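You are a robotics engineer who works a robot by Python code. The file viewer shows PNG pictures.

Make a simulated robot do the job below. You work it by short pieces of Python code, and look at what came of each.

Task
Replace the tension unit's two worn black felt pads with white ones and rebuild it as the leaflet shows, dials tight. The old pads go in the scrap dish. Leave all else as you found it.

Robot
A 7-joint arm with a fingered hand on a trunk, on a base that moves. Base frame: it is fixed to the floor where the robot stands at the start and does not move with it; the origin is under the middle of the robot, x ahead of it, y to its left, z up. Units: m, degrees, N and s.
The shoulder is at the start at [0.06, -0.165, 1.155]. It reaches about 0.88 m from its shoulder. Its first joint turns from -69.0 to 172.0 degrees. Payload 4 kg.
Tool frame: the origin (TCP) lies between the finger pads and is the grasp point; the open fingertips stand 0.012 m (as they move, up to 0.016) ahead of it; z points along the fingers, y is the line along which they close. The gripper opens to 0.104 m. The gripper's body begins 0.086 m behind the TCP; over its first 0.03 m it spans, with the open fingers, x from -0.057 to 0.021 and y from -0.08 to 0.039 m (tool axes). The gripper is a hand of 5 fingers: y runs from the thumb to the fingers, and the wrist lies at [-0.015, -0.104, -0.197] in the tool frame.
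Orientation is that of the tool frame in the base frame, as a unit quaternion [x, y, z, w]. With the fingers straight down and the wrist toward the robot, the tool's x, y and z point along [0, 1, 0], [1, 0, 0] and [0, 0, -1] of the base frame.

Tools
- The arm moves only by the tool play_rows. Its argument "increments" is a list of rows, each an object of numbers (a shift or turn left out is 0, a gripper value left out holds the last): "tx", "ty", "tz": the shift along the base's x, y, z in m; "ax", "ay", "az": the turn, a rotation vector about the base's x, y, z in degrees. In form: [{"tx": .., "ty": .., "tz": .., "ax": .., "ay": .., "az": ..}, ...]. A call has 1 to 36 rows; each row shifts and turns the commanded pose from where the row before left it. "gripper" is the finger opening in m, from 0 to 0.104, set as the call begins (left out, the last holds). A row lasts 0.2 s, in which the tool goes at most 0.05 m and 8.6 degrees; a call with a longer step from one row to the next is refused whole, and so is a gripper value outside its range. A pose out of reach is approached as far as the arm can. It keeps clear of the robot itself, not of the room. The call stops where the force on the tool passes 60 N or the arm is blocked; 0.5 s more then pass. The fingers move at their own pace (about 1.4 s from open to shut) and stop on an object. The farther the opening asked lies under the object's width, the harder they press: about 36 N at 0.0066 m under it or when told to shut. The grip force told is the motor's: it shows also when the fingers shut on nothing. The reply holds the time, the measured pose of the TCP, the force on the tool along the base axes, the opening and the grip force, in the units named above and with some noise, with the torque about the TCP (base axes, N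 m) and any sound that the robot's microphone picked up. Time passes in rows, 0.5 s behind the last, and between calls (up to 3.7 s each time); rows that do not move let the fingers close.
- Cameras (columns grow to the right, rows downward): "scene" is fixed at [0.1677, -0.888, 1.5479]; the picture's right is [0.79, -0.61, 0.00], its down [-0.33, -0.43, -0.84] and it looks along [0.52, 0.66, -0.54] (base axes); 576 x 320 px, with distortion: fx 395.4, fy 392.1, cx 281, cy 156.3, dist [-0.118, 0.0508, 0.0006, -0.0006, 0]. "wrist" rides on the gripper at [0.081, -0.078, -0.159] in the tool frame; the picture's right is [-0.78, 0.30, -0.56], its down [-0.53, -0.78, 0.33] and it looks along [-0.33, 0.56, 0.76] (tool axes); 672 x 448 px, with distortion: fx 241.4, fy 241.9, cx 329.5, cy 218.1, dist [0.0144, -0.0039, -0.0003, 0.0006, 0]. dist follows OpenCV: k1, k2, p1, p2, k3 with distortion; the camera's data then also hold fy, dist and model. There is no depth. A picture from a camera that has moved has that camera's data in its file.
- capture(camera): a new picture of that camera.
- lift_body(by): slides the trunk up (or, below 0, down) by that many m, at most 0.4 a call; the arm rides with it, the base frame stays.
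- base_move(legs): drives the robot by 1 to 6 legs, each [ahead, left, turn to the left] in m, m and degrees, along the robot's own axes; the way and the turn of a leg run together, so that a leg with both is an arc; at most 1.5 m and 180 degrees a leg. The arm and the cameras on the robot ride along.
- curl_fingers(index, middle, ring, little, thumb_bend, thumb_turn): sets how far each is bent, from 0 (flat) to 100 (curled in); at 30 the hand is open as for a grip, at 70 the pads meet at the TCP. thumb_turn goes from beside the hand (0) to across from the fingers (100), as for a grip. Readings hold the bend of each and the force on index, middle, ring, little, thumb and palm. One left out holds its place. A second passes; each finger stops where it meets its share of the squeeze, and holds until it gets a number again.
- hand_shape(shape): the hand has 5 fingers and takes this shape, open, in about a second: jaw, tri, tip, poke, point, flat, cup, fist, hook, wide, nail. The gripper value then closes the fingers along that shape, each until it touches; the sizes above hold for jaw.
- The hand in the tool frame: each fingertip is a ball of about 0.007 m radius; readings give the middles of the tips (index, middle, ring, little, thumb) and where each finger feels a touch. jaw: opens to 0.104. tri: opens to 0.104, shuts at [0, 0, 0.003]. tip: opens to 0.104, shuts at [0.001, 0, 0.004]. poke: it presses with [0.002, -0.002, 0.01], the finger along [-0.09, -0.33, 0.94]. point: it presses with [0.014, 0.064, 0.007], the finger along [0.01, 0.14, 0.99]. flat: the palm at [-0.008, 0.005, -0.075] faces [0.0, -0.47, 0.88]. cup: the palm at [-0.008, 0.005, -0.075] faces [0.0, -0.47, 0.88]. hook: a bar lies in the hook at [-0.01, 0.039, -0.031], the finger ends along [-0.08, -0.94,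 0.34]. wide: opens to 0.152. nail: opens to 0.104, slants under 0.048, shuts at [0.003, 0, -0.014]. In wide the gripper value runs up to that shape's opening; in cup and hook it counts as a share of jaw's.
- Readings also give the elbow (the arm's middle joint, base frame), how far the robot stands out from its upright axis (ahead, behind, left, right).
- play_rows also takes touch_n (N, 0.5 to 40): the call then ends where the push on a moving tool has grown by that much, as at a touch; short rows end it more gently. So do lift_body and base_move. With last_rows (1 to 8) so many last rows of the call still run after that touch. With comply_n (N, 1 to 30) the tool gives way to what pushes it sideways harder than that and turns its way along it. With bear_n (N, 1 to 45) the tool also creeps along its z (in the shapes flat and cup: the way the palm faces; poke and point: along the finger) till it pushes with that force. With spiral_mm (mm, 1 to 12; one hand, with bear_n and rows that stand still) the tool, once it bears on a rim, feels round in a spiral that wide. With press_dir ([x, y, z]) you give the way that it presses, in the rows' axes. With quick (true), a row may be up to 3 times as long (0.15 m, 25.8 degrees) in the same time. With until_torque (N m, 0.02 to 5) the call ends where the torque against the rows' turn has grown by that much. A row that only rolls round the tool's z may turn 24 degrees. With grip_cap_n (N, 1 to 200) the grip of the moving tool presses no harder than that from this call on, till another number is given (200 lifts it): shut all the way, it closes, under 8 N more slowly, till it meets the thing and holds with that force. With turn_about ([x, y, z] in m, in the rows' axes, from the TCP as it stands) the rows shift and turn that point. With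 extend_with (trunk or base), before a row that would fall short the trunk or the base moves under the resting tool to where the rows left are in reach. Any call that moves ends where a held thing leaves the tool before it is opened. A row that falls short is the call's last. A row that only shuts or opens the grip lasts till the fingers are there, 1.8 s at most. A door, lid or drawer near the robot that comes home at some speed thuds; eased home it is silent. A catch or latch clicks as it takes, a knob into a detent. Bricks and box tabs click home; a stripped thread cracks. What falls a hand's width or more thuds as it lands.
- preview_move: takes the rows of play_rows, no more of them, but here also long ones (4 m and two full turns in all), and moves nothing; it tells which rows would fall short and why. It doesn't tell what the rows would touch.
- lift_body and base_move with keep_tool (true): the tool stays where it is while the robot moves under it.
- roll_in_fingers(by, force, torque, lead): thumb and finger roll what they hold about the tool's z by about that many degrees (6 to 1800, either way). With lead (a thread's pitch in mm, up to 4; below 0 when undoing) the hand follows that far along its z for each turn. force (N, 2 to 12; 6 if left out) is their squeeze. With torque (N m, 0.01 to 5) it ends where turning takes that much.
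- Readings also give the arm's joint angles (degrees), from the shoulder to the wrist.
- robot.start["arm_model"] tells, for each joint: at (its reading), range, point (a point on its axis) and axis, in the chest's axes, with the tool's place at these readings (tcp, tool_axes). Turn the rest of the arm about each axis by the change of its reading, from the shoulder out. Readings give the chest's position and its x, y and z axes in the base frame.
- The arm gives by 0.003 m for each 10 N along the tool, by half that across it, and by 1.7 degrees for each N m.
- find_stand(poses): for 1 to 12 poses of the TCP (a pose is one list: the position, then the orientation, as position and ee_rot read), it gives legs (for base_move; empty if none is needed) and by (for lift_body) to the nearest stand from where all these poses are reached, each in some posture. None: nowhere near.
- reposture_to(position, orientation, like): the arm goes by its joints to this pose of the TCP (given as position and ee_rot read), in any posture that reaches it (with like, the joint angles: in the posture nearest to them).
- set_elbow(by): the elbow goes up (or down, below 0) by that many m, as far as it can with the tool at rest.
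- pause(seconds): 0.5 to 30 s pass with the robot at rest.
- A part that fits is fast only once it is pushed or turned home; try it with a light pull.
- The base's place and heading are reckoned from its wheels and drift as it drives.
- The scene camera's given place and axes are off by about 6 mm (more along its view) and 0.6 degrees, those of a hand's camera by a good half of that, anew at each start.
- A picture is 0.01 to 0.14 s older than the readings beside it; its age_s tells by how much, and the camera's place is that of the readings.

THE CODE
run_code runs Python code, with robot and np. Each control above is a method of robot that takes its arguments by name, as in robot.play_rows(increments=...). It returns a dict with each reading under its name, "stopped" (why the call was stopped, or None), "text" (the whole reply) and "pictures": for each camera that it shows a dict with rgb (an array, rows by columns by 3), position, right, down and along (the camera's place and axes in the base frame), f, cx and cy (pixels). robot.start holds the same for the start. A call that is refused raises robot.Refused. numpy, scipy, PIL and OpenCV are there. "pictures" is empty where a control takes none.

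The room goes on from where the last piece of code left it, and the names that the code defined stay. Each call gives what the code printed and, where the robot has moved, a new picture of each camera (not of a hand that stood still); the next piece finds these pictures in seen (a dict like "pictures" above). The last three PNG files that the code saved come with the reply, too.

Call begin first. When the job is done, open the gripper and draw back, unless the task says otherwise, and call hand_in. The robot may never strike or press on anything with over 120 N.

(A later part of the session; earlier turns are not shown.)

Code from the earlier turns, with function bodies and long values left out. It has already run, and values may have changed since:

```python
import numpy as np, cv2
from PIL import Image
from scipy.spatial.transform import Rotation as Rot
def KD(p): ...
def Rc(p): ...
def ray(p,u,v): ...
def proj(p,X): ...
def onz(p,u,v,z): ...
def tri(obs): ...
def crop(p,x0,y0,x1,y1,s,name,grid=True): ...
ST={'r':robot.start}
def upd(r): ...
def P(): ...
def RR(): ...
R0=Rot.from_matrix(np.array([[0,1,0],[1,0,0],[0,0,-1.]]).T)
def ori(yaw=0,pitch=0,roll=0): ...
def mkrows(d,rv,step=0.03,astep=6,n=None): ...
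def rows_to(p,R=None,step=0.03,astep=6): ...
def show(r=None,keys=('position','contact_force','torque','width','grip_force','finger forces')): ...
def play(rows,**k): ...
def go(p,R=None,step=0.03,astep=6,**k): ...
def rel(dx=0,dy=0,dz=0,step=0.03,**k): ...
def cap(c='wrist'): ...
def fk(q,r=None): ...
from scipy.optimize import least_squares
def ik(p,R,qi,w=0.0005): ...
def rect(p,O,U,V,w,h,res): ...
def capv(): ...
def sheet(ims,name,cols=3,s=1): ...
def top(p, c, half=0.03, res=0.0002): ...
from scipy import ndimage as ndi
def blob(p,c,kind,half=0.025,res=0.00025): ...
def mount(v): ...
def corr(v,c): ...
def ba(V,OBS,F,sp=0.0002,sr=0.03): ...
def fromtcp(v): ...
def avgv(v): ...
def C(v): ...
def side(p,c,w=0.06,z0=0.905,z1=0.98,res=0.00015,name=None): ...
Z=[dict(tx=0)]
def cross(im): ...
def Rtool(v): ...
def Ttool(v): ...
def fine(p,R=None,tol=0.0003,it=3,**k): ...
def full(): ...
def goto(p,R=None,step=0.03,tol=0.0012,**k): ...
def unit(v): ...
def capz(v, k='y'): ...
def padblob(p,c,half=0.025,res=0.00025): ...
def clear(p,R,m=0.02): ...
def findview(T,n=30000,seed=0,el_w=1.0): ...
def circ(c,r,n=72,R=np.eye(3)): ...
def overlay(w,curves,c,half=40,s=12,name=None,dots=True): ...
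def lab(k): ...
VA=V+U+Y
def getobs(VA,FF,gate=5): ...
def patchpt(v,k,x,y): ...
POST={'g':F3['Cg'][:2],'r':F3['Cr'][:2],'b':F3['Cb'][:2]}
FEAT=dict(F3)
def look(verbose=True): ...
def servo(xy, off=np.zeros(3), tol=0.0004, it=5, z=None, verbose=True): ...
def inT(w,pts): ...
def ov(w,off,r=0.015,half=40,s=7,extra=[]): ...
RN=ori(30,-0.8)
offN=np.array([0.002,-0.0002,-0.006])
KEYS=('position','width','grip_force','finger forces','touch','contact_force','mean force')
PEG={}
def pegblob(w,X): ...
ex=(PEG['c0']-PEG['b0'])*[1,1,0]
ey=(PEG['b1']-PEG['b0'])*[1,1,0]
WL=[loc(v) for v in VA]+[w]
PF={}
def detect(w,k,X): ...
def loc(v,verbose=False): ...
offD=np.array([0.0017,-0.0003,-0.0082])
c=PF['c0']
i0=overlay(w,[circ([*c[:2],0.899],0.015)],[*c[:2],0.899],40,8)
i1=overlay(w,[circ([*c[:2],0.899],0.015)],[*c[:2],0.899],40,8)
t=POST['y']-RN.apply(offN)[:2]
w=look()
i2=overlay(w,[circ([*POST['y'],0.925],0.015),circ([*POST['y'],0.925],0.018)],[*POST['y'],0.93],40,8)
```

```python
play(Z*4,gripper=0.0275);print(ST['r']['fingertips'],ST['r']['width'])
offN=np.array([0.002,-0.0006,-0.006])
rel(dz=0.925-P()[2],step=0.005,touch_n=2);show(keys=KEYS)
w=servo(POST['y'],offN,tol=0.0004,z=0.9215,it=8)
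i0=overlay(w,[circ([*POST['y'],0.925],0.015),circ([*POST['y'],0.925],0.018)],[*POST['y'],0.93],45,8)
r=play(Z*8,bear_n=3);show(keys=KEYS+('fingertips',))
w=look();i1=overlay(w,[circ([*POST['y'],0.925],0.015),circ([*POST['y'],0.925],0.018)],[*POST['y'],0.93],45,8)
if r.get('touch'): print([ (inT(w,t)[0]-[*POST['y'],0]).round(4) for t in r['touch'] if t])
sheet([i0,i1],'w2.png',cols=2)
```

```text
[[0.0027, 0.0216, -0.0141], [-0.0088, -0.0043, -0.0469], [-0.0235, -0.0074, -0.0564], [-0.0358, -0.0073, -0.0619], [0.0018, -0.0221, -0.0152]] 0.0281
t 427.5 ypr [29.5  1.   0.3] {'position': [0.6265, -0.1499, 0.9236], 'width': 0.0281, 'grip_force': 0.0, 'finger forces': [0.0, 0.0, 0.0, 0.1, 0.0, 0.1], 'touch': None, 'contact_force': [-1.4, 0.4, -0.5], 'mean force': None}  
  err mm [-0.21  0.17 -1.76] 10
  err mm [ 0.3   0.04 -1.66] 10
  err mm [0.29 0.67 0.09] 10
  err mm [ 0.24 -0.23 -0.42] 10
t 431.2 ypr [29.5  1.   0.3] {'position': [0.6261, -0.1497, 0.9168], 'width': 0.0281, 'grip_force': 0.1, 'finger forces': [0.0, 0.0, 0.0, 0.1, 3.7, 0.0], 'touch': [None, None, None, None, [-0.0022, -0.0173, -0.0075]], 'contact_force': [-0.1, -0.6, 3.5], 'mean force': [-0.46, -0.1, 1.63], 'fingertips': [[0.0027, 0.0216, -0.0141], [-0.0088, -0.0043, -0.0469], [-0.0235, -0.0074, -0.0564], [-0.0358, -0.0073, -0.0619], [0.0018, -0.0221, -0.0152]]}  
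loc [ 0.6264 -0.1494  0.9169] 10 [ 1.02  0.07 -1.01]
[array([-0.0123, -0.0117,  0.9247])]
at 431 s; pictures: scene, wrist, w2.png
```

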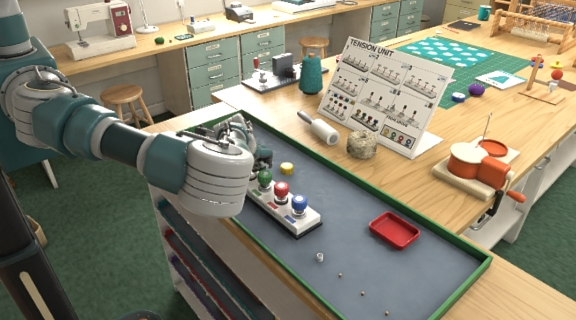

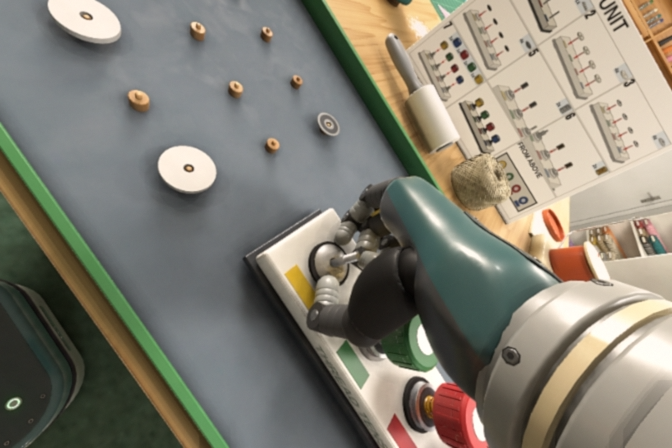

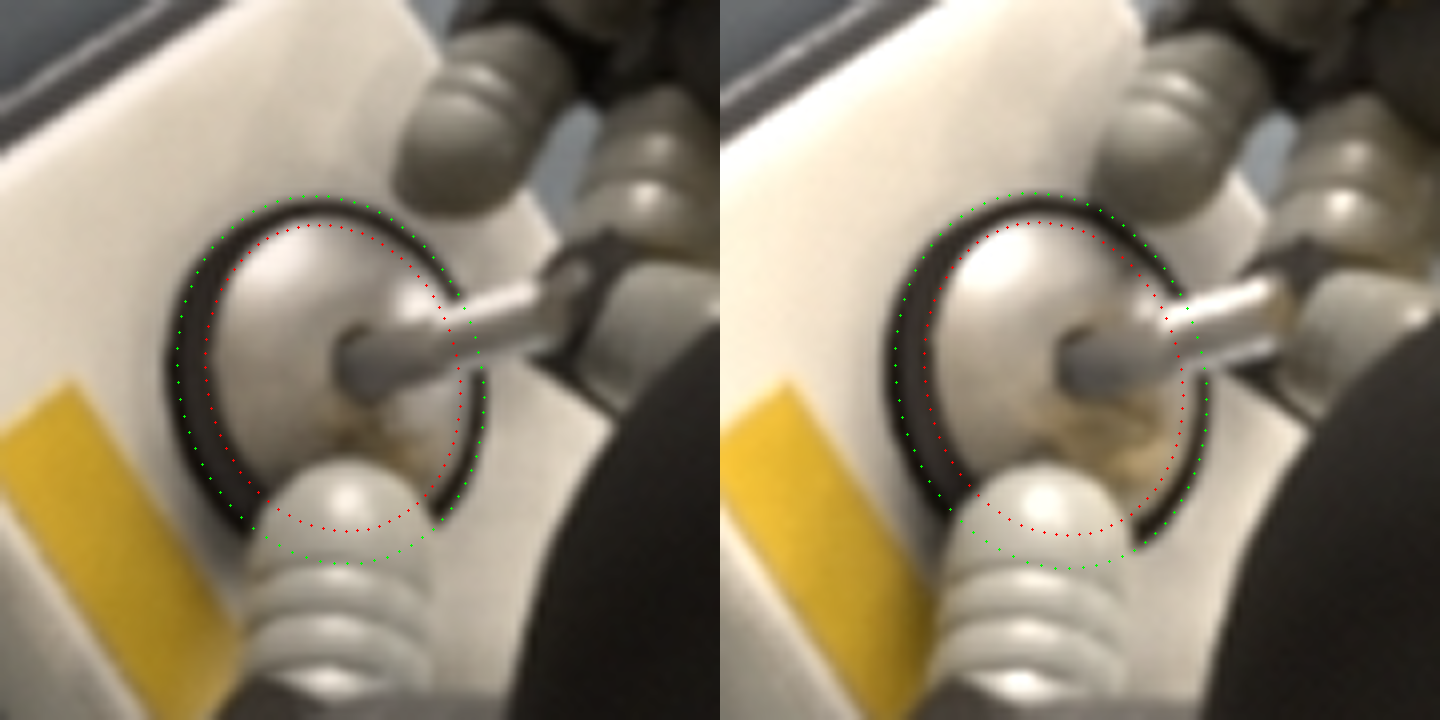

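```python
rel(dz=0.003,step=0.0015)
play(Z*4,gripper=0.0245);print(ST['r']['fingertips'],ST['r']['width'])
offN=np.array([0.002,-0.0002,-0.007])
w=servo(POST['y'],offN,tol=0.0004,it=8)
r=play(Z*8,bear_n=3);show(keys=KEYS+('fingertips',))
def ovs(w,k,z=0.925): return overlay(w,[circ([*POST[k],z],0.015),circ([*POST[k],0.925],0.018)],[*POST[k],0.93],45,8)
def touches(w,c):
    r=ST['r']
    if r.get('touch'):
        for n,t in zip('imrlt',r['touch']):
            if t: X=inT(w,t)[0];print('  touch',n,'r',round(np.linalg.norm(X[:2]-c[:2])*1000,1),'z',X[2].round(4))
w=look();touches(w,POST['y']);Image.fromarray(ovs(w,'y')).save('w2.png')
```

```text
[[0.0017, 0.0203, -0.0127], [-0.0088, -0.0043, -0.0469], [-0.0253, -0.0081, -0.0576], [-0.0374, -0.0081, -0.0638], [0.0022, -0.0212, -0.0143]] 0.024
  err mm [-0.23 -0.16  0.  ] 9
t 435.4 ypr [29.5  1.   0.3] {'position': [0.6261, -0.1495, 0.918], 'width': 0.0257, 'grip_force': 0.1, 'finger forces': [0.0, 0.0, 0.1, 0.0, 4.8, 0.0], 'touch': [None, None, None, None, [-0.001, -0.0143, -0.0077]], 'contact_force': [-2.1, -1.6, 3.3], 'mean force': [-1.19, -1.24, 2.7], 'fingertips': [[0.0022, 0.0202, -0.0139], [-0.0088, -0.0043, -0.0469], [-0.0249, -0.0076, -0.0565], [-0.0359, -0.0091, -0.062], [0.0018, -0.0197, -0.015]]}  
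loc [ 0.6258 -0.1496  0.9177] 9 [ 0.02  0.93 -0.54]
  touch t r 14.4 z 0.9257
at 435 s; pictures: scene, wrist, w2.png
```

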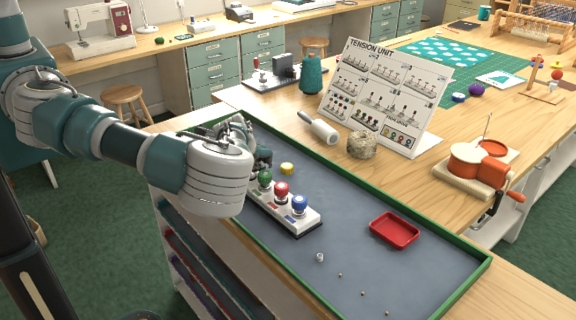

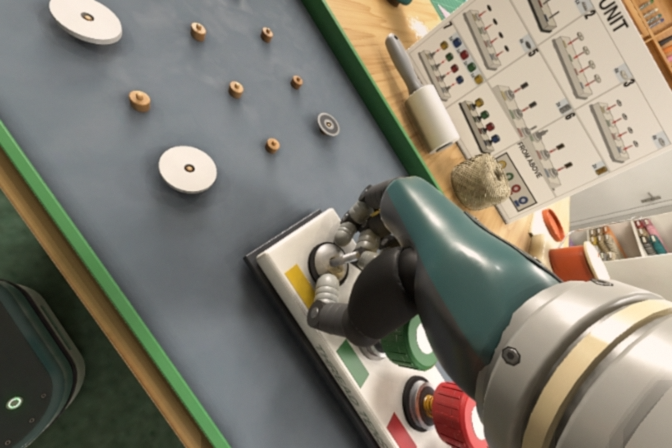

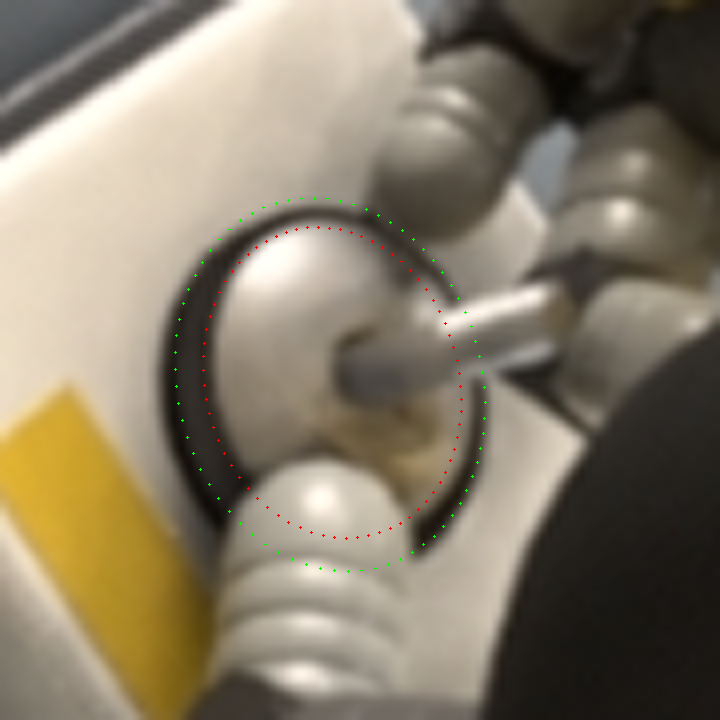

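```python
rel(dz=0.004,step=0.002);play(Z*4,gripper=0.036);rel(dz=0.06,step=0.01)
go([0.715,-0.085,0.98],RN);play(Z*4,gripper=0.0275);goto([0.715,-0.085,0.888],RN,step=0.015)
for pit in (-1,-2.5,-4):
    play(rows_to(P(),ori(30,pit))+Z)
    r=play(Z*10,bear_n=3);w=look(False);print(pit,w['T'],r['width'],r['finger forces'],r['mean force'],r['touch'],r['fingertips'][0],r['fingertips'][4])
    rel(dz=0.003)
```

```text
-1 [ 0.7159 -0.0846  0.8803] 0.0282 [2.7, 0.0, 0.0, 0.1, 0.0, 0.0] [0.09, 0.08, 0.89] [[0.006, 0.0152, -0.0067], None, None, None, None] [0.0025, 0.0218, -0.0141] [0.0022, -0.022, -0.0144]
-2.5 [ 0.7149 -0.0852  0.8808] 0.0277 [4.1, 0.0, 0.1, 0.1, 0.0, 0.0] [0.02, -0.59, 2.62] [[0.0064, 0.0188, -0.0069], None, None, None, None] [0.0022, 0.0206, -0.0141] [0.0022, -0.022, -0.0144]
-4 [ 0.7156 -0.0842  0.8817] 0.0278 [3.3, 0.1, 0.0, 0.1, 0.0, 0.0] [0.56, -0.48, 2.44] [[0.0053, 0.0223, -0.0065], None, None, None, None] [0.0028, 0.0209, -0.0138] [0.0022, -0.022, -0.0144]
at 454 s; pictures: scene, wrist
```

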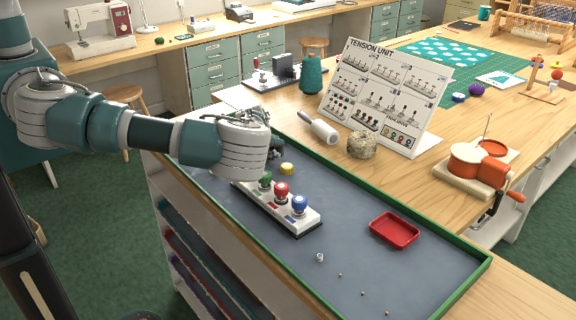

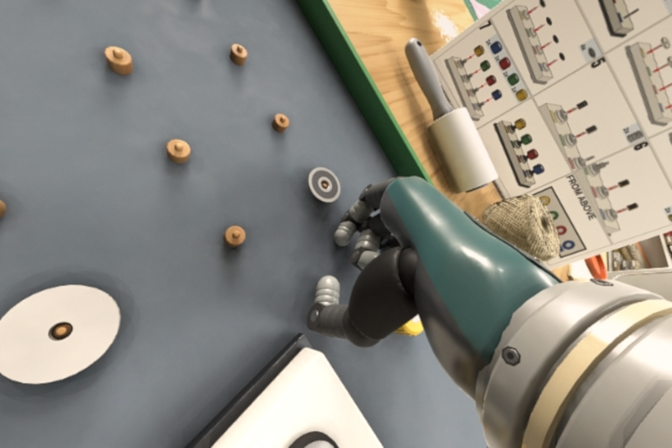

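```python
for pit in (0.8,0,-0.6):
    play(rows_to(P(),ori(30,pit))+Z)
    r=play(Z*12,bear_n=3);w=look(False);print(pit,(Rot.from_matrix(w['Rt'])*R0.inv()).as_euler('ZYX',degrees=True).round(2),w['T'],r['width'],r['finger forces'],r['mean force'],r['touch'],r['fingertips'][0],r['fingertips'][4])
    rel(dz=0.003)
```

```text
0.8 [30.28 -0.76  0.25] [ 0.7145 -0.0843  0.8803] 0.0276 [1.2, 0.0, 0.0, 0.1, 1.3, 0.0] [-0.15, -0.44, 2.39] [[0.0058, 0.0171, -0.0058], None, None, None, [0.0009, -0.0236, -0.0069]] [0.0022, 0.0206, -0.0139] [0.0022, -0.022, -0.0144]
0 [30.19 -0.06 -0.04] [ 0.7149 -0.0847  0.8804] 0.0267 [3.2, 0.1, 0.1, 0.0, 0.0, 0.1] [0.14, -0.73, 2.69] [[0.0058, 0.0163, -0.0061], None, None, None, None] [0.0019, 0.0204, -0.0137] [0.0022, -0.022, -0.0144]
-0.6 [29.63  0.5   0.26] [ 0.7153 -0.0844  0.8809] 0.027 [3.1, 0.0, 0.0, 0.0, 0.0, 0.1] [0.61, -0.46, 2.81] [[0.0058, 0.0169, -0.0049], None, None, None, None] [0.0028, 0.0209, -0.0127] [0.0024, -0.0217, -0.015]
at 466 s; pictures: scene, wrist
```

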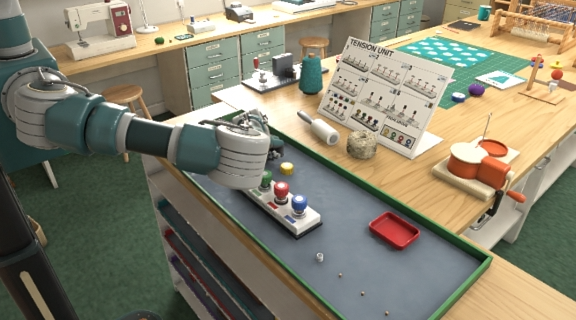

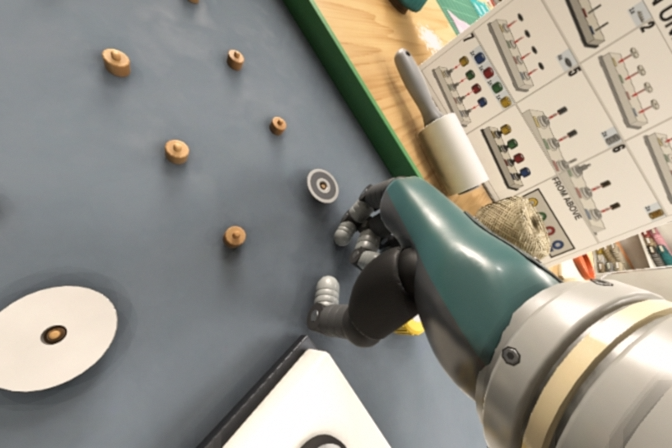

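```python
RN=ori(30,0.8)
rel(dz=0.11);play(Z*4,gripper=0.036)
offN=np.array([0.0026,0.0004,-0.0068])
t=POST['y']-RN.apply(offN)[:2]
go([*t,0.99],RN);goto([*t,0.925],RN,step=0.01,touch_n=3);show(keys=KEYS)
play(Z*4,gripper=0.0255);print(ST['r']['fingertips'],ST['r']['width'])
w=servo(POST['y'],offN,tol=0.0004,z=0.921,it=8)
r=play(Z*10,bear_n=3);show(keys=KEYS+('fingertips',))
w=look();touches(w,POST['y']);print(w['Rt'].T@(np.array([*POST['y'],0.925])-w['T']));Image.fromarray(ovs(w,'y')).save('w2.png')
```

```text
t 472.2 ypr [30.  -0.8 -0.2] {'position': [0.6256, -0.151, 0.9257], 'width': 0.0356, 'grip_force': 0.1, 'finger forces': [0.0, 0.0, 0.0, 0.1, 0.0, 0.0], 'touch': None, 'contact_force': [-0.1, -0.5, -1.2], 'mean force': None}  
[[0.0018, 0.0198, -0.0138], [-0.0088, -0.0043, -0.0469], [-0.0255, -0.0075, -0.055], [-0.0366, -0.0082, -0.0617], [0.0013, -0.0215, -0.0151]] 0.0263
  err mm [ 0.62  0.31 -3.93] 9
  err mm [-0.78  0.2   0.55] 9
  err mm [-1.12  0.42  0.07] 10
  err mm [-0.38  0.41 -0.38] 9
  err mm [-0.02  0.29 -0.19] 9
t 478.5 ypr [30.  -0.5  0.1] {'position': [0.6263, -0.1514, 0.9167], 'width': 0.0263, 'grip_force': 0.0, 'finger forces': [0.5, 0.0, 0.0, 0.0, 3.8, 0.0], 'touch': [[-0.0017, 0.0149, -0.0076], None, None, None, [-0.0016, -0.0165, -0.0075]], 'contact_force': [1.1, -0.8, 3.7], 'mean force': [0.26, -0.45, 2.2], 'fingertips': [[0.0018, 0.0198, -0.0138], [-0.0088, -0.0043, -0.0469], [-0.0255, -0.0075, -0.055], [-0.0366, -0.0082, -0.0617], [0.0013, -0.0215, -0.0151]]}  
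loc [ 0.6258 -0.1509  0.9179] 9 [ 0.09 -0.14 -0.7 ]
  touch i r 15.0 z 0.9256
  touch t r 17.7 z 0.9253
[ 0.0029  0.0006 -0.0071]
at 479 s; pictures: scene, wrist, w2.png
```

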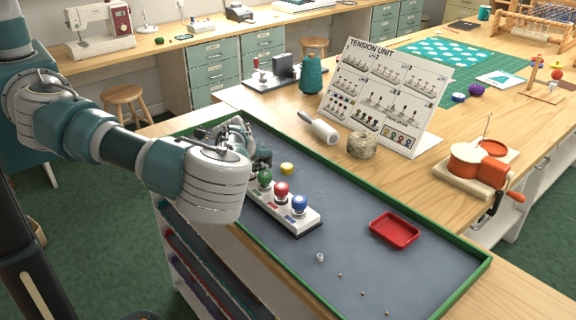

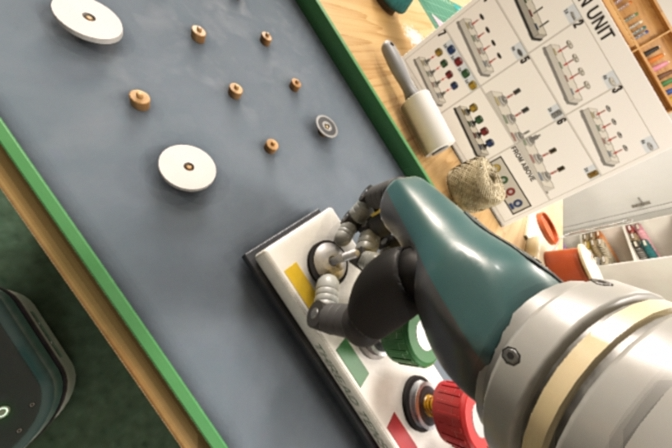

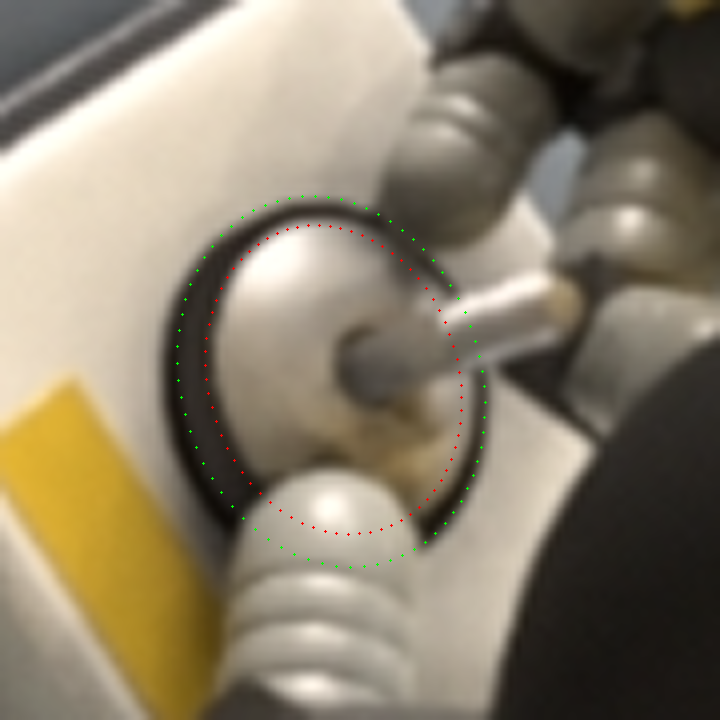

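```python
r=play(Z*8,gripper=0.0,grip_cap_n=4,bear_n=3);show(keys=KEYS+('fingertips',))
w0=look();touches(w0,POST['y']);offD=w0['Rt'].T@(np.array([*POST['y'],0.9255])-w0['T']);print(offD)
i0=ov(w0,offD,half=45,s=8)
r=play([dict(tz=0.004)]*2+Z*2);show(keys=KEYS)
w1=look();i1=ov(w1,offD,half=45,s=8);sheet([i0,i1],'w2.png',cols=2)
```

```text
t 480.3 ypr [30.  -0.6  0.2] {'position': [0.6258, -0.1517, 0.9172], 'width': 0.0224, 'grip_force': 3.7, 'finger forces': [4.4, 0.0, 0.0, 0.0, 3.3, 0.1], 'touch': [[0.0054, 0.0124, -0.0076], None, None, None, [-0.0001, -0.0135, -0.0082]], 'contact_force': [0.3, -0.2, 3.3], 'mean force': [-0.39, -0.45, 2.86], 'fingertips': [[0.003, 0.0176, -0.0154], [-0.0091, -0.0026, -0.0546], [-0.0241, -0.0078, -0.0618], [-0.0368, -0.0073, -0.0677], [0.0027, -0.0189, -0.0156]]}  
loc [ 0.6253 -0.1512  0.9183] 9 [-0.29 -0.4  -0.93]
  touch i r 11.5 z 0.926
  touch t r 15.0 z 0.9263
[ 0.0029  0.0012 -0.0072]
t 481.3 ypr [30.  -0.5  0.1] {'position': [0.6254, -0.1504, 0.923], 'width': 0.0159, 'grip_force': 3.7, 'finger forces': [0.0, 0.0, 0.1, 0.0, 0.0, 0.1], 'touch': None, 'contact_force': [-0.3, 0.1, 0.5], 'mean force': None} STOP: stopped in row 3: the held thing left the tool; the commanded pose is now the measured one
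loc [ 0.6259 -0.1503  0.9225] 9 [-0.35  0.27 -0.31]
at 482 s; pictures: scene, wrist, w2.png
```

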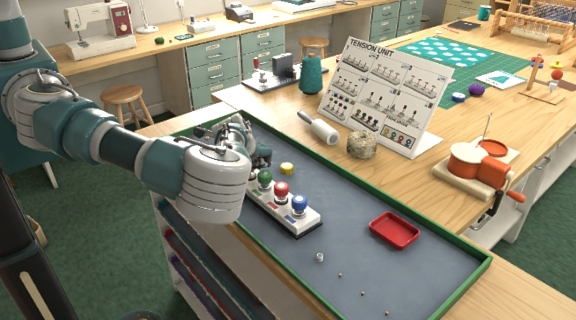

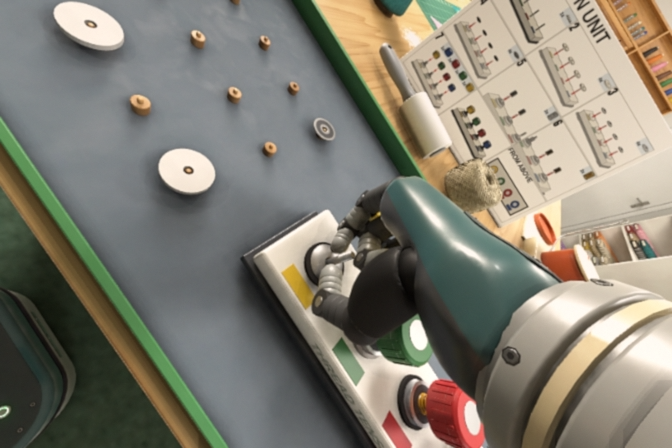

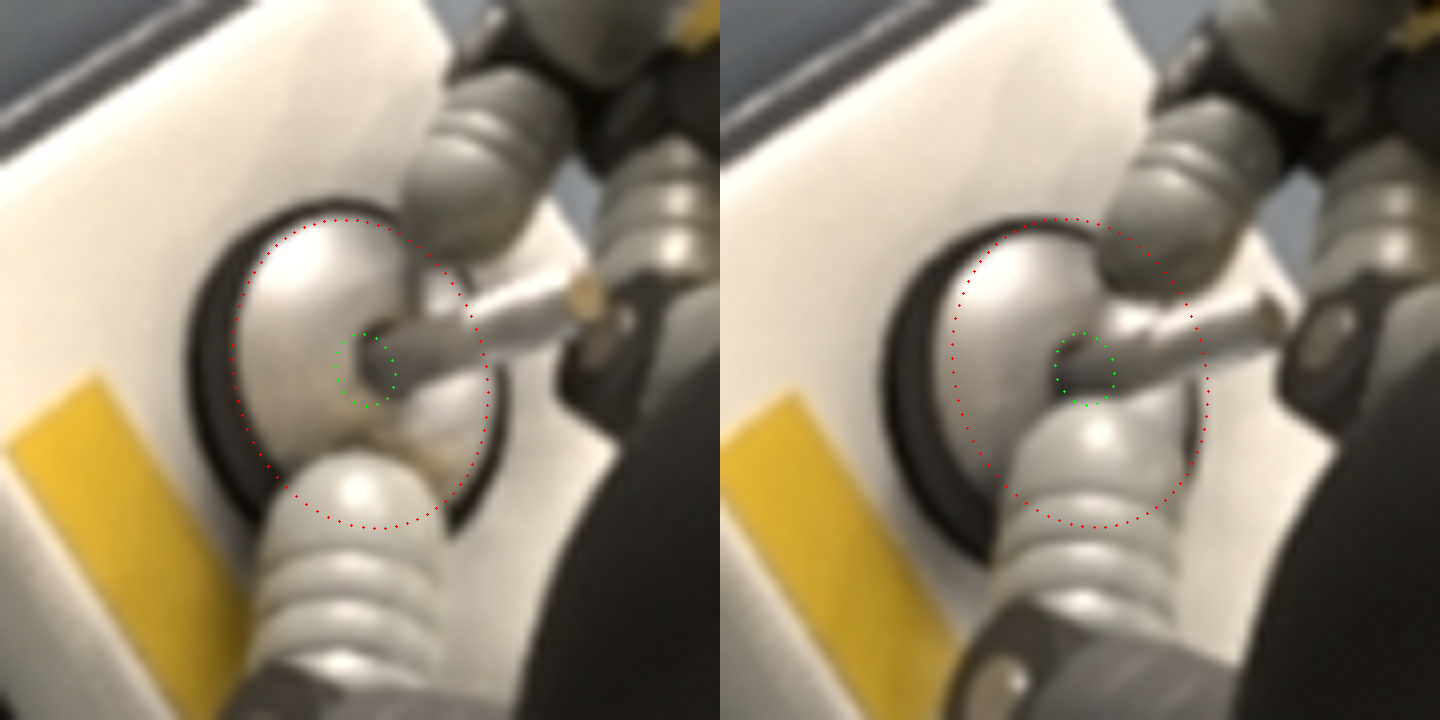

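```python
def fitcirc(w,c,r,sign,arc=(0,360),span=0.0018,ch=None):
    # fit centre of a horizontal circle of radius r at height c[2] from radial intensity edges; sign +1: brighter outside
    a=np.radians(np.arange(arc[0],arc[1],5.));rs=r+np.linspace(-span,span,37)
    g=w['rgb'].astype('f4').mean(2) if ch is None else w['rgb'][...,ch].astype('f4')
    X=np.array(c)+np.stack([np.outer(np.cos(a),rs),np.outer(np.sin(a),rs),np.zeros((len(a),len(rs)))],-1)
    uv=proj(w,X.reshape(-1,3)).reshape(len(a),len(rs),2).astype('f4')
    I=cv2.remap(g,uv[...,0],uv[...,1],cv2.INTER_CUBIC);D=sign*ndi.gaussian_filter1d(I,2,axis=1,order=1)
    j=D.argmax(1);s=D.max(1);ok=(s>0.35*np.percentile(s,75))&(j>1)&(j<35)
    e=rs[j]-r;A=np.c_[np.cos(a),np.sin(a),np.ones(len(a))]
    x=least_squares(lambda x:np.r_[(A@x-e)[ok]/0.0002,x[2]/0.0002],np.zeros(3),loss='cauchy',x_scale=0.001).x
    return np.array(c)+[x[0],x[1],0],r+x[2],int(ok.sum())
play(Z*5,gripper=0.04);rel(dz=0.004,step=0.002)
w=look()
cd=fitcirc(w,[*POST['y'],0.9253],0.015,-1);cp=fitcirc(w,[*POST['y'],0.9232],0.018,+1)
print('disc',(cd[0][:2]-POST['y'])*1000,cd[1:],'pad',(cp[0][:2]-POST['y'])*1000,cp[1:])
overlay(w,[circ(cd[0],cd[1]),circ(cp[0],cp[1])],cd[0],40,10,'w2.png');
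```

```text
loc [ 0.6261 -0.1508  0.9276] 10 [ 0.18  0.6  -0.2 ]
disc [0.8609 0.439 ] (np.float64(0.015082603810401737), 67) pad [-0.0427 -0.0025] (np.float64(0.01875309292748407), 64)
at 485 s; pictures: scene, wrist, w2.png
```

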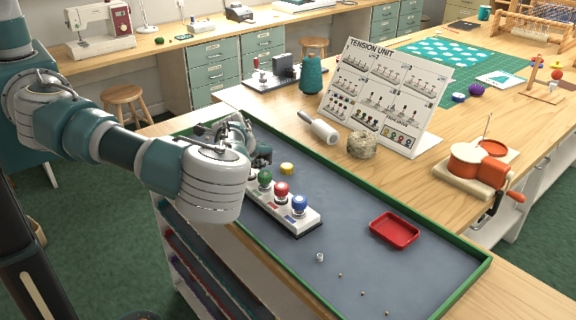

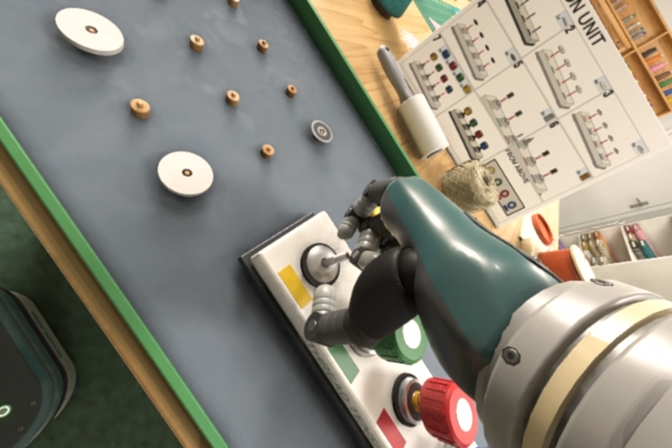

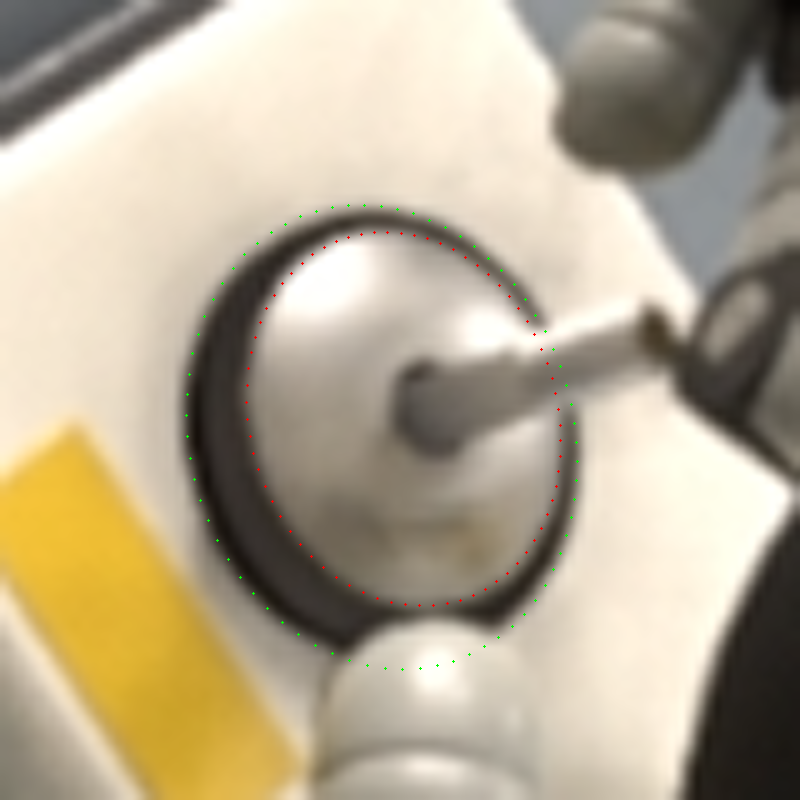

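```python
play(Z*4,gripper=0.027);print(ST['r']['fingertips'],ST['r']['width'])
offN=np.array([0.0028,-0.0005,-0.0068])
w=servo(POST['y'],offN,tol=0.00035,z=0.9205,it=10)
r=play(Z*10,bear_n=3);show(keys=KEYS+('fingertips',))
w=look();touches(w,POST['y']);print(w['Rt'].T@(np.array([*POST['y'],0.925])-w['T']));Image.fromarray(ovs(w,'y')).save('w2.png')
```

```text
[[0.0024, 0.0194, -0.0141], [-0.009, -0.0031, -0.0462], [-0.0246, -0.0076, -0.0539], [-0.0365, -0.0079, -0.0615], [0.0023, -0.0221, -0.0157]] 0.0274
  err mm [ 0.74  0.61 -6.86] 10
  err mm [ 0.39 -1.14  0.19] 11
  err mm [-0.08  0.63  1.19] 9
  err mm [ 0.03 -0.38 -0.48] 10
  err mm [-0.61  0.56 -0.58] 10
  err mm [-0.35  0.37 -0.06] 9
  err mm [ 1.22  0.12 -0.18] 10
  err mm [-1.39 -0.27  0.37] 10
  err mm [ 0.55 -0.52 -0.37] 10
  err mm [ 0.58 -0.3  -0.08] 9
  err mm [0.29 0.17 0.25] 10
t 494.5 ypr [30.  -0.4  0.1] {'position': [0.6277, -0.1506, 0.919], 'width': 0.0267, 'grip_force': 0.1, 'finger forces': [0.0, 0.1, 0.0, 0.0, 3.1, 0.0], 'touch': [None, None, None, None, [-0.0022, -0.0177, -0.0068]], 'contact_force': [0.0, 1.0, 2.7], 'mean force': [-0.37, -0.16, 2.87], 'fingertips': [[0.0024, 0.0194, -0.0141], [-0.009, -0.0031, -0.0462], [-0.0246, -0.0076, -0.0539], [-0.0365, -0.0079, -0.0615], [0.0018, -0.0205, -0.0145]]}  
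loc [ 0.6269 -0.1505  0.9186] 10 [-0.7   0.23 -0.36]
  touch t r 18.0 z 0.9252
[ 0.0031 -0.0005 -0.0064]
at 494 s; pictures: scene, wrist, w2.png
```

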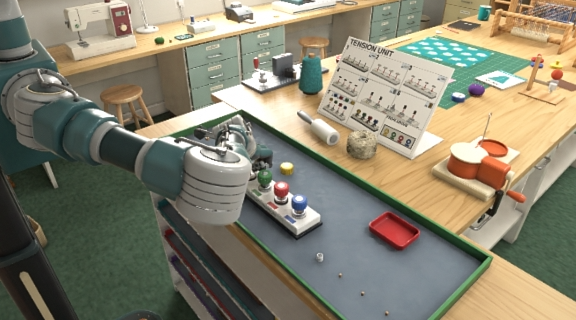

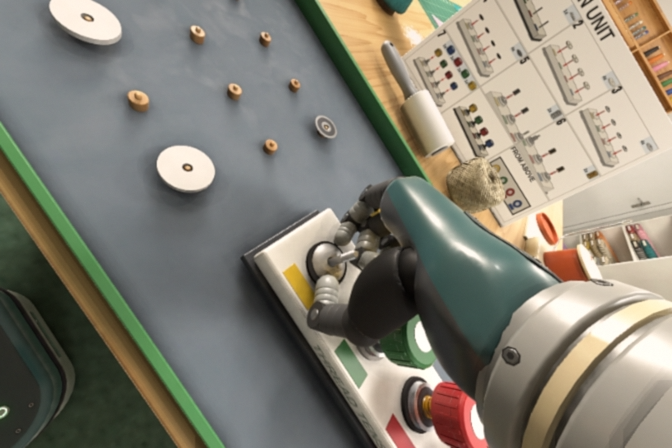

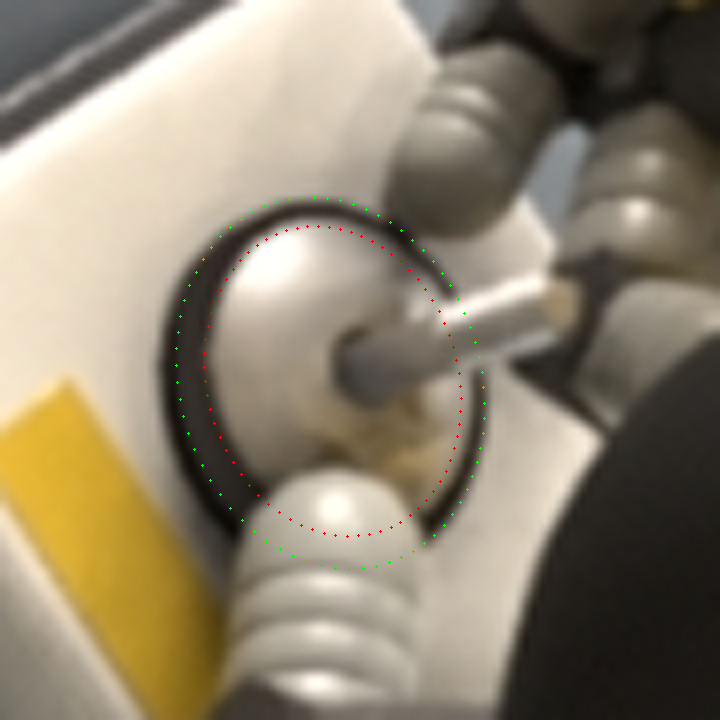

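```python
ax_p=(ori(30,-1)*ori(30,0).inv()).as_rotvec(degrees=True)
for k in range(3):
    r=play(mkrows([0,0,0],ax_p*0.9,n=1)+Z*4,bear_n=3,turn_about=(RN.apply([0.002,-0.017,-0.007])).tolist());show(keys=('position','finger forces','touch','mean force'))
    w=look();touches(w,POST['y'])
    if r['finger forces'][0]>0.8: break
Image.fromarray(ovs(w,'y')).save('w2.png')
```

```text
t 495.7 ypr [30.   0.  -0.2] {'position': [0.627, -0.15, 0.9172], 'finger forces': [0.0, 0.0, 0.1, 0.1, 1.8, 0.0], 'touch': [None, None, None, None, [-0.0009, -0.0183, -0.0071]], 'mean force': [0.89, 0.43, 2.72]}  
loc [ 0.6267 -0.1505  0.9175] 9 [ 0.22  0.24 -0.52]
  touch t r 18.3 z 0.9246
t 497.5 ypr [30.3  1.4  0.1] {'position': [0.626, -0.1506, 0.9176], 'finger forces': [0.0, 0.1, 0.0, 0.0, 3.9, 0.1], 'touch': [None, None, None, None, [-0.0019, -0.0173, -0.0079]], 'mean force': [-0.42, -0.82, 2.86]}  
loc [ 0.6265 -0.1504  0.9169] 9 [ 0.1  -0.05  0.39]
  touch t r 17.5 z 0.9252
t 498.8 ypr [30.2  2.1 -0. ] {'position': [0.6259, -0.1509, 0.9181], 'finger forces': [0.0, 0.0, 0.0, 0.0, 3.0, 0.1], 'touch': [None, None, None, None, [-0.0026, -0.016, -0.0074]], 'mean force': [-0.46, -0.53, 2.95]}  
loc [ 0.6265 -0.1505  0.9174] 9 [ 0.29  0.12 -0.13]
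  touch t r 16.4 z 0.9254
at 499 s; pictures: scene, wrist, w2.png
```

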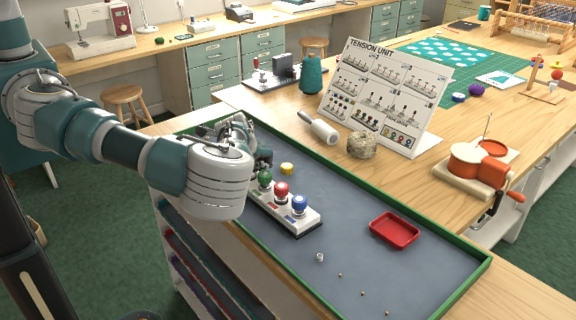

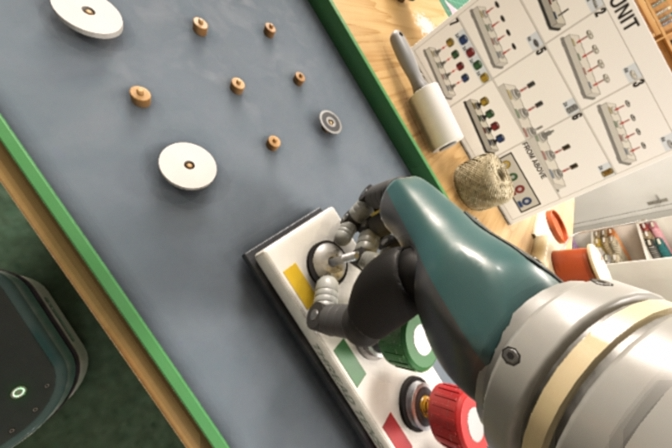

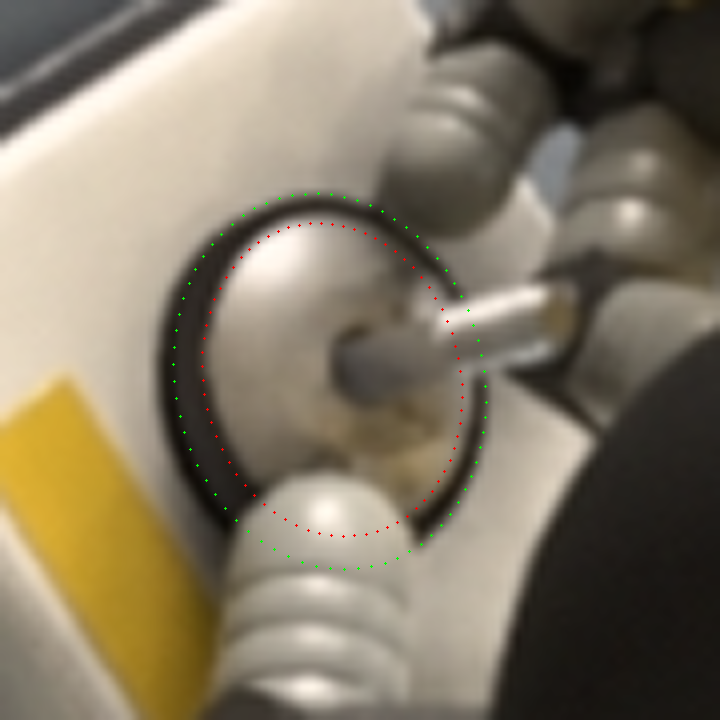

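```python
wA=w
rel(dz=0.003,step=0.0015);play(rows_to(P(),RN)+Z*3,gripper=0.036)
w=servo(POST['y'],offN,tol=0.0006,z=0.9168,it=6);show(keys=KEYS)
r=play(Z*10,gripper=0.0,grip_cap_n=1.5);show(keys=KEYS+('fingertips',))
w=look();touches(w,POST['y']);wB=w
print(w['Rt'].T@(np.array([*POST['y'],0.925])-w['T']))
sheet([ovs(wA,'y'),ovs(wB,'y')],'w2.png',cols=2)
```

```text
err mm [ 1.08  0.2  -1.97] 8
  err mm [-0.03 -0.35 -0.1 ] 9
t 501.1 ypr [30.2 -0.6  0.1] {'position': [0.6284, -0.1495, 0.9164], 'width': 0.0361, 'grip_force': 0.0, 'finger forces': [0.0, 0.0, 0.0, 0.1, 0.0, 0.0], 'touch': None, 'contact_force': [0.4, -0.1, 1.5], 'mean force': None}  
t 503.7 ypr [30.2 -0.6  0.1] {'position': [0.6283, -0.1494, 0.9168], 'width': 0.0279, 'grip_force': 1.7, 'finger forces': [2.1, 0.0, 0.0, 0.0, 2.3, 0.0], 'touch': [[-0.0017, 0.0164, -0.0082], None, None, None, [-0.0021, -0.0174, -0.0065]], 'contact_force': [-0.2, -1.0, 0.4], 'mean force': [-0.04, -0.12, 0.46], 'fingertips': [[0.0024, 0.0206, -0.0137], [-0.0089, -0.0044, -0.0497], [-0.025, -0.007, -0.0583], [-0.0361, -0.0078, -0.0637], [0.0019, -0.0242, -0.0153]]}  
loc [ 0.6265 -0.1502  0.9177] 9 [ 0.25  0.91 -1.38]
  touch i r 17.3 z 0.926
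  touch t r 17.7 z 0.924
[ 0.0026 -0.0004 -0.0073]
at 504 s; pictures: scene, wrist, w2.png
```

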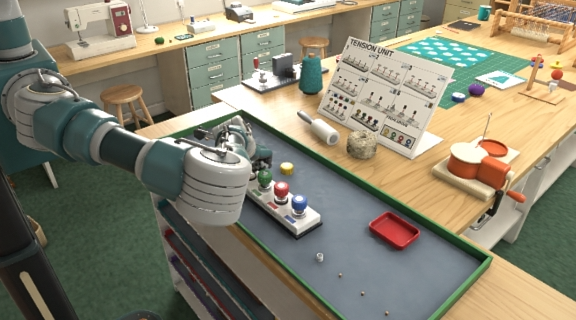

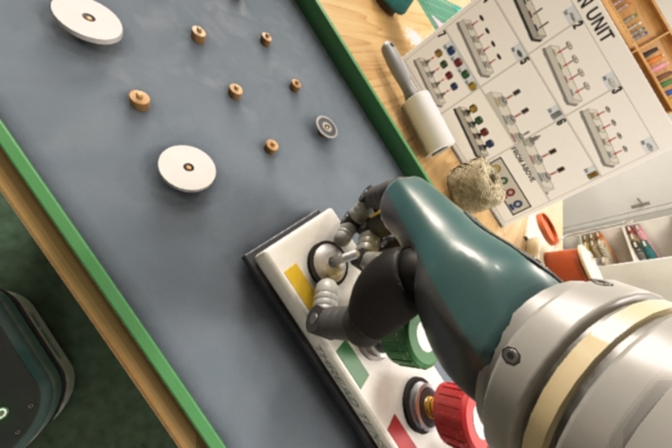

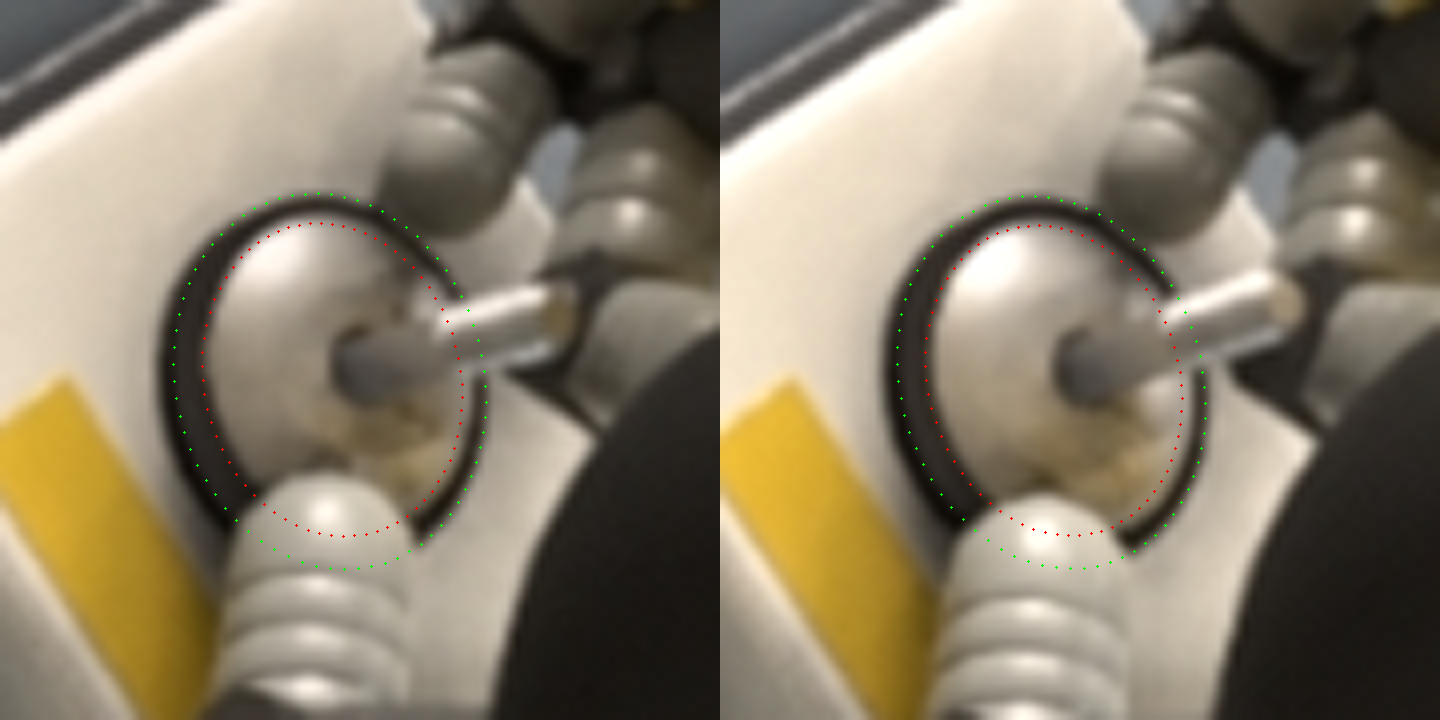

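```python
play(Z*4,gripper=0.038);rel(dz=0.065,step=0.01)
go([0.715,-0.085,0.98],RN);play(Z*4,gripper=0.024);goto([0.715,-0.085,0.886],RN,step=0.015)
def orr(yaw,pit,rho): return ori(yaw,pit)*Rot.from_euler('y',rho,degrees=True)
PRB=[]
for rho in (-12,-6,0,6,12):
    for pit in (-2.5,3.5):
        play(rows_to([0.715,-0.085,0.8845],orr(30,pit,rho))+Z)
        r=play(Z*10,bear_n=2.5);w=look(False)
        r2=play(Z*2);
        print(rho,pit,w['T'][2].round(4),[r['finger forces'][i] for i in (0,4)],[r['touch'][i] for i in (0,4)] if r.get('touch') else None,[r2['touch'][i] for i in (0,4)] if r2.get('touch') else None)
        PRB.append((rho,pit,w['T'],w['Rt'],r,r2))
        rel(dz=0.003)
print(r['fingertips'])
```

```text
-12 -2.5 0.8827 [4.3, 0.1] [[0.0062, 0.0137, -0.0067], None] [[0.0061, 0.0146, -0.007], None]
-12 3.5 0.8821 [0.1, 3.5] [None, [0.007, -0.0235, -0.0073]] [None, [0.0066, -0.0226, -0.0087]]
-6 -2.5 0.8814 [3.2, 0.0] [[0.0065, 0.0163, -0.0077], None] [[0.0057, 0.0163, -0.0075], None]
-6 3.5 0.8813 [0.0, 3.5] [None, [0.0038, -0.0212, -0.0069]] [None, [0.0031, -0.0207, -0.0065]]
0 -2.5 0.8806 [4.0, 0.0] [[0.0067, 0.0184, -0.0076], None] [[0.0065, 0.0173, -0.0067], None]
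0 3.5 0.8811 [0.1, 3.2] [None, [-0.0008, -0.0217, -0.0069]] [None, [-0.0014, -0.0219, -0.0083]]
6 -2.5 0.8802 [3.1, 0.0] [[0.0019, 0.0199, -0.0065], None] [[0.0022, 0.0198, -0.0071], None]
6 3.5 0.8814 [0.0, 4.1] [None, [-0.0031, -0.0218, -0.0068]] [None, [-0.0023, -0.022, -0.0073]]
12 -2.5 0.8808 [2.3, 0.0] [[-0.0009, 0.02, -0.0085], None] [[-0.0009, 0.0203, -0.0077], None]
12 3.5 0.8817 [0.0, 1.6] [None, [-0.0013, -0.0221, -0.0077]] [None, [-0.0014, -0.0222, -0.0075]]
[[0.0023, 0.0191, -0.0145], [-0.0087, -0.0038, -0.0465], [-0.0249, -0.0071, -0.0549], [-0.0366, -0.0078, -0.0621], [0.0024, -0.0201, -0.0151]]
at 555 s; pictures: scene, wrist
```

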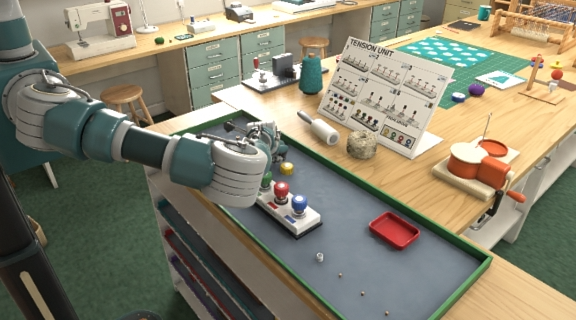

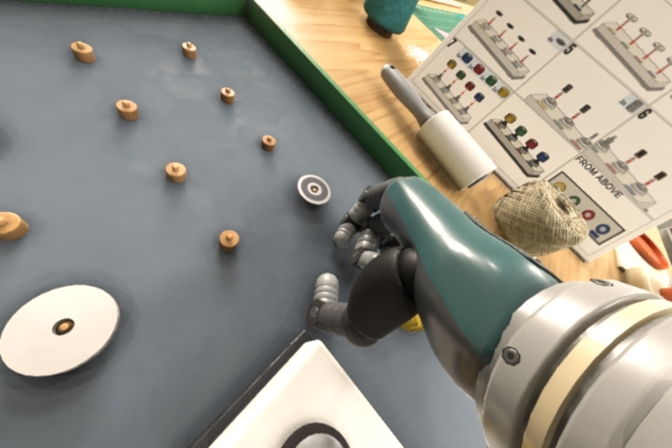

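```python
RL=orr(32,0.3,5.5)
rel(dz=0.11);play(Z*4,gripper=0.036)
offL=np.array([0.0,0.0009,-0.0072])
t=POST['y']-RL.apply(offL)[:2]
go([*t,0.99],RL);goto([*t,0.926],RL,step=0.01,touch_n=3);show(keys=KEYS)
w=look();cd=fitcirc(w,[*POST['y'],0.9253],0.015,-1);cp=fitcirc(w,[*POST['y'],0.9232],0.0185,+1)
print('disc',(cd[0][:2]-POST['y'])*1000,cd[1:],'pad',(cp[0][:2]-POST['y'])*1000,cp[1:])
play(Z*4,gripper=0.0262);print(ST['r']['fingertips'],ST['r']['width'])
w=servo(POST['y'],offL,tol=0.0004,z=0.9205,it=8)
r=play(Z*10,bear_n=3);show(keys=KEYS+('fingertips',))
w=look();touches(w,POST['y']);print(w['Rt'].T@(np.array([*POST['y'],0.925])-w['T']));Image.fromarray(ovs(w,'y')).save('w2.png')
```

```text
t 563.0 ypr [32.1 -0.3  5.7] {'position': [0.6259, -0.1474, 0.9261], 'width': 0.0355, 'grip_force': 0.1, 'finger forces': [0.0, 0.0, 0.0, 0.1, 0.0, 0.0], 'touch': None, 'contact_force': [0.3, 0.0, 1.0], 'mean force': None}  
loc [ 0.6249 -0.1478  0.9267] 10 [-0.48  0.64 -1.81]
disc [0.6065 0.028 ] (np.float64(0.015242689568128564), 56) pad [ 0.1767 -0.1056] (np.float64(0.018627864044780732), 54)
[[0.0029, 0.0202, -0.0151], [-0.0085, -0.0037, -0.048], [-0.0248, -0.0071, -0.0563], [-0.0366, -0.0078, -0.0621], [0.0022, -0.0206, -0.015]] 0.0269
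  err mm [-1.05 -0.13 -5.88] 10
  err mm [ 0.56 -0.71 -0.43] 10
  err mm [ 0.24 -0.33  0.13] 9
  err mm [-0.17  0.09 -0.12] 10
t 568.6 ypr [32.3 -0.1  5.4] {'position': [0.6241, -0.1483, 0.9176], 'width': 0.0261, 'grip_force': 0.0, 'finger forces': [2.1, 0.1, 0.0, 0.0, 2.1, 0.1], 'touch': [[0.0063, 0.0162, -0.0062], None, None, None, [-0.0006, -0.0157, -0.0068]], 'contact_force': [-0.2, -1.0, 4.0], 'mean force': [-0.13, -0.45, 2.56], 'fingertips': [[0.0029, 0.0202, -0.0151], [-0.0087, -0.004, -0.0464], [-0.0238, -0.0063, -0.0551], [-0.0366, -0.0078, -0.0621], [0.0022, -0.022, -0.0152]]}  
loc [ 0.6237 -0.1483  0.9185] 10 [ 0.17 -0.36 -1.36]
  touch i r 16.3 z 0.9253
  touch t r 16.8 z 0.9252
[ 0.0002  0.0011 -0.0065]
at 569 s; pictures: scene, wrist, w2.png
```

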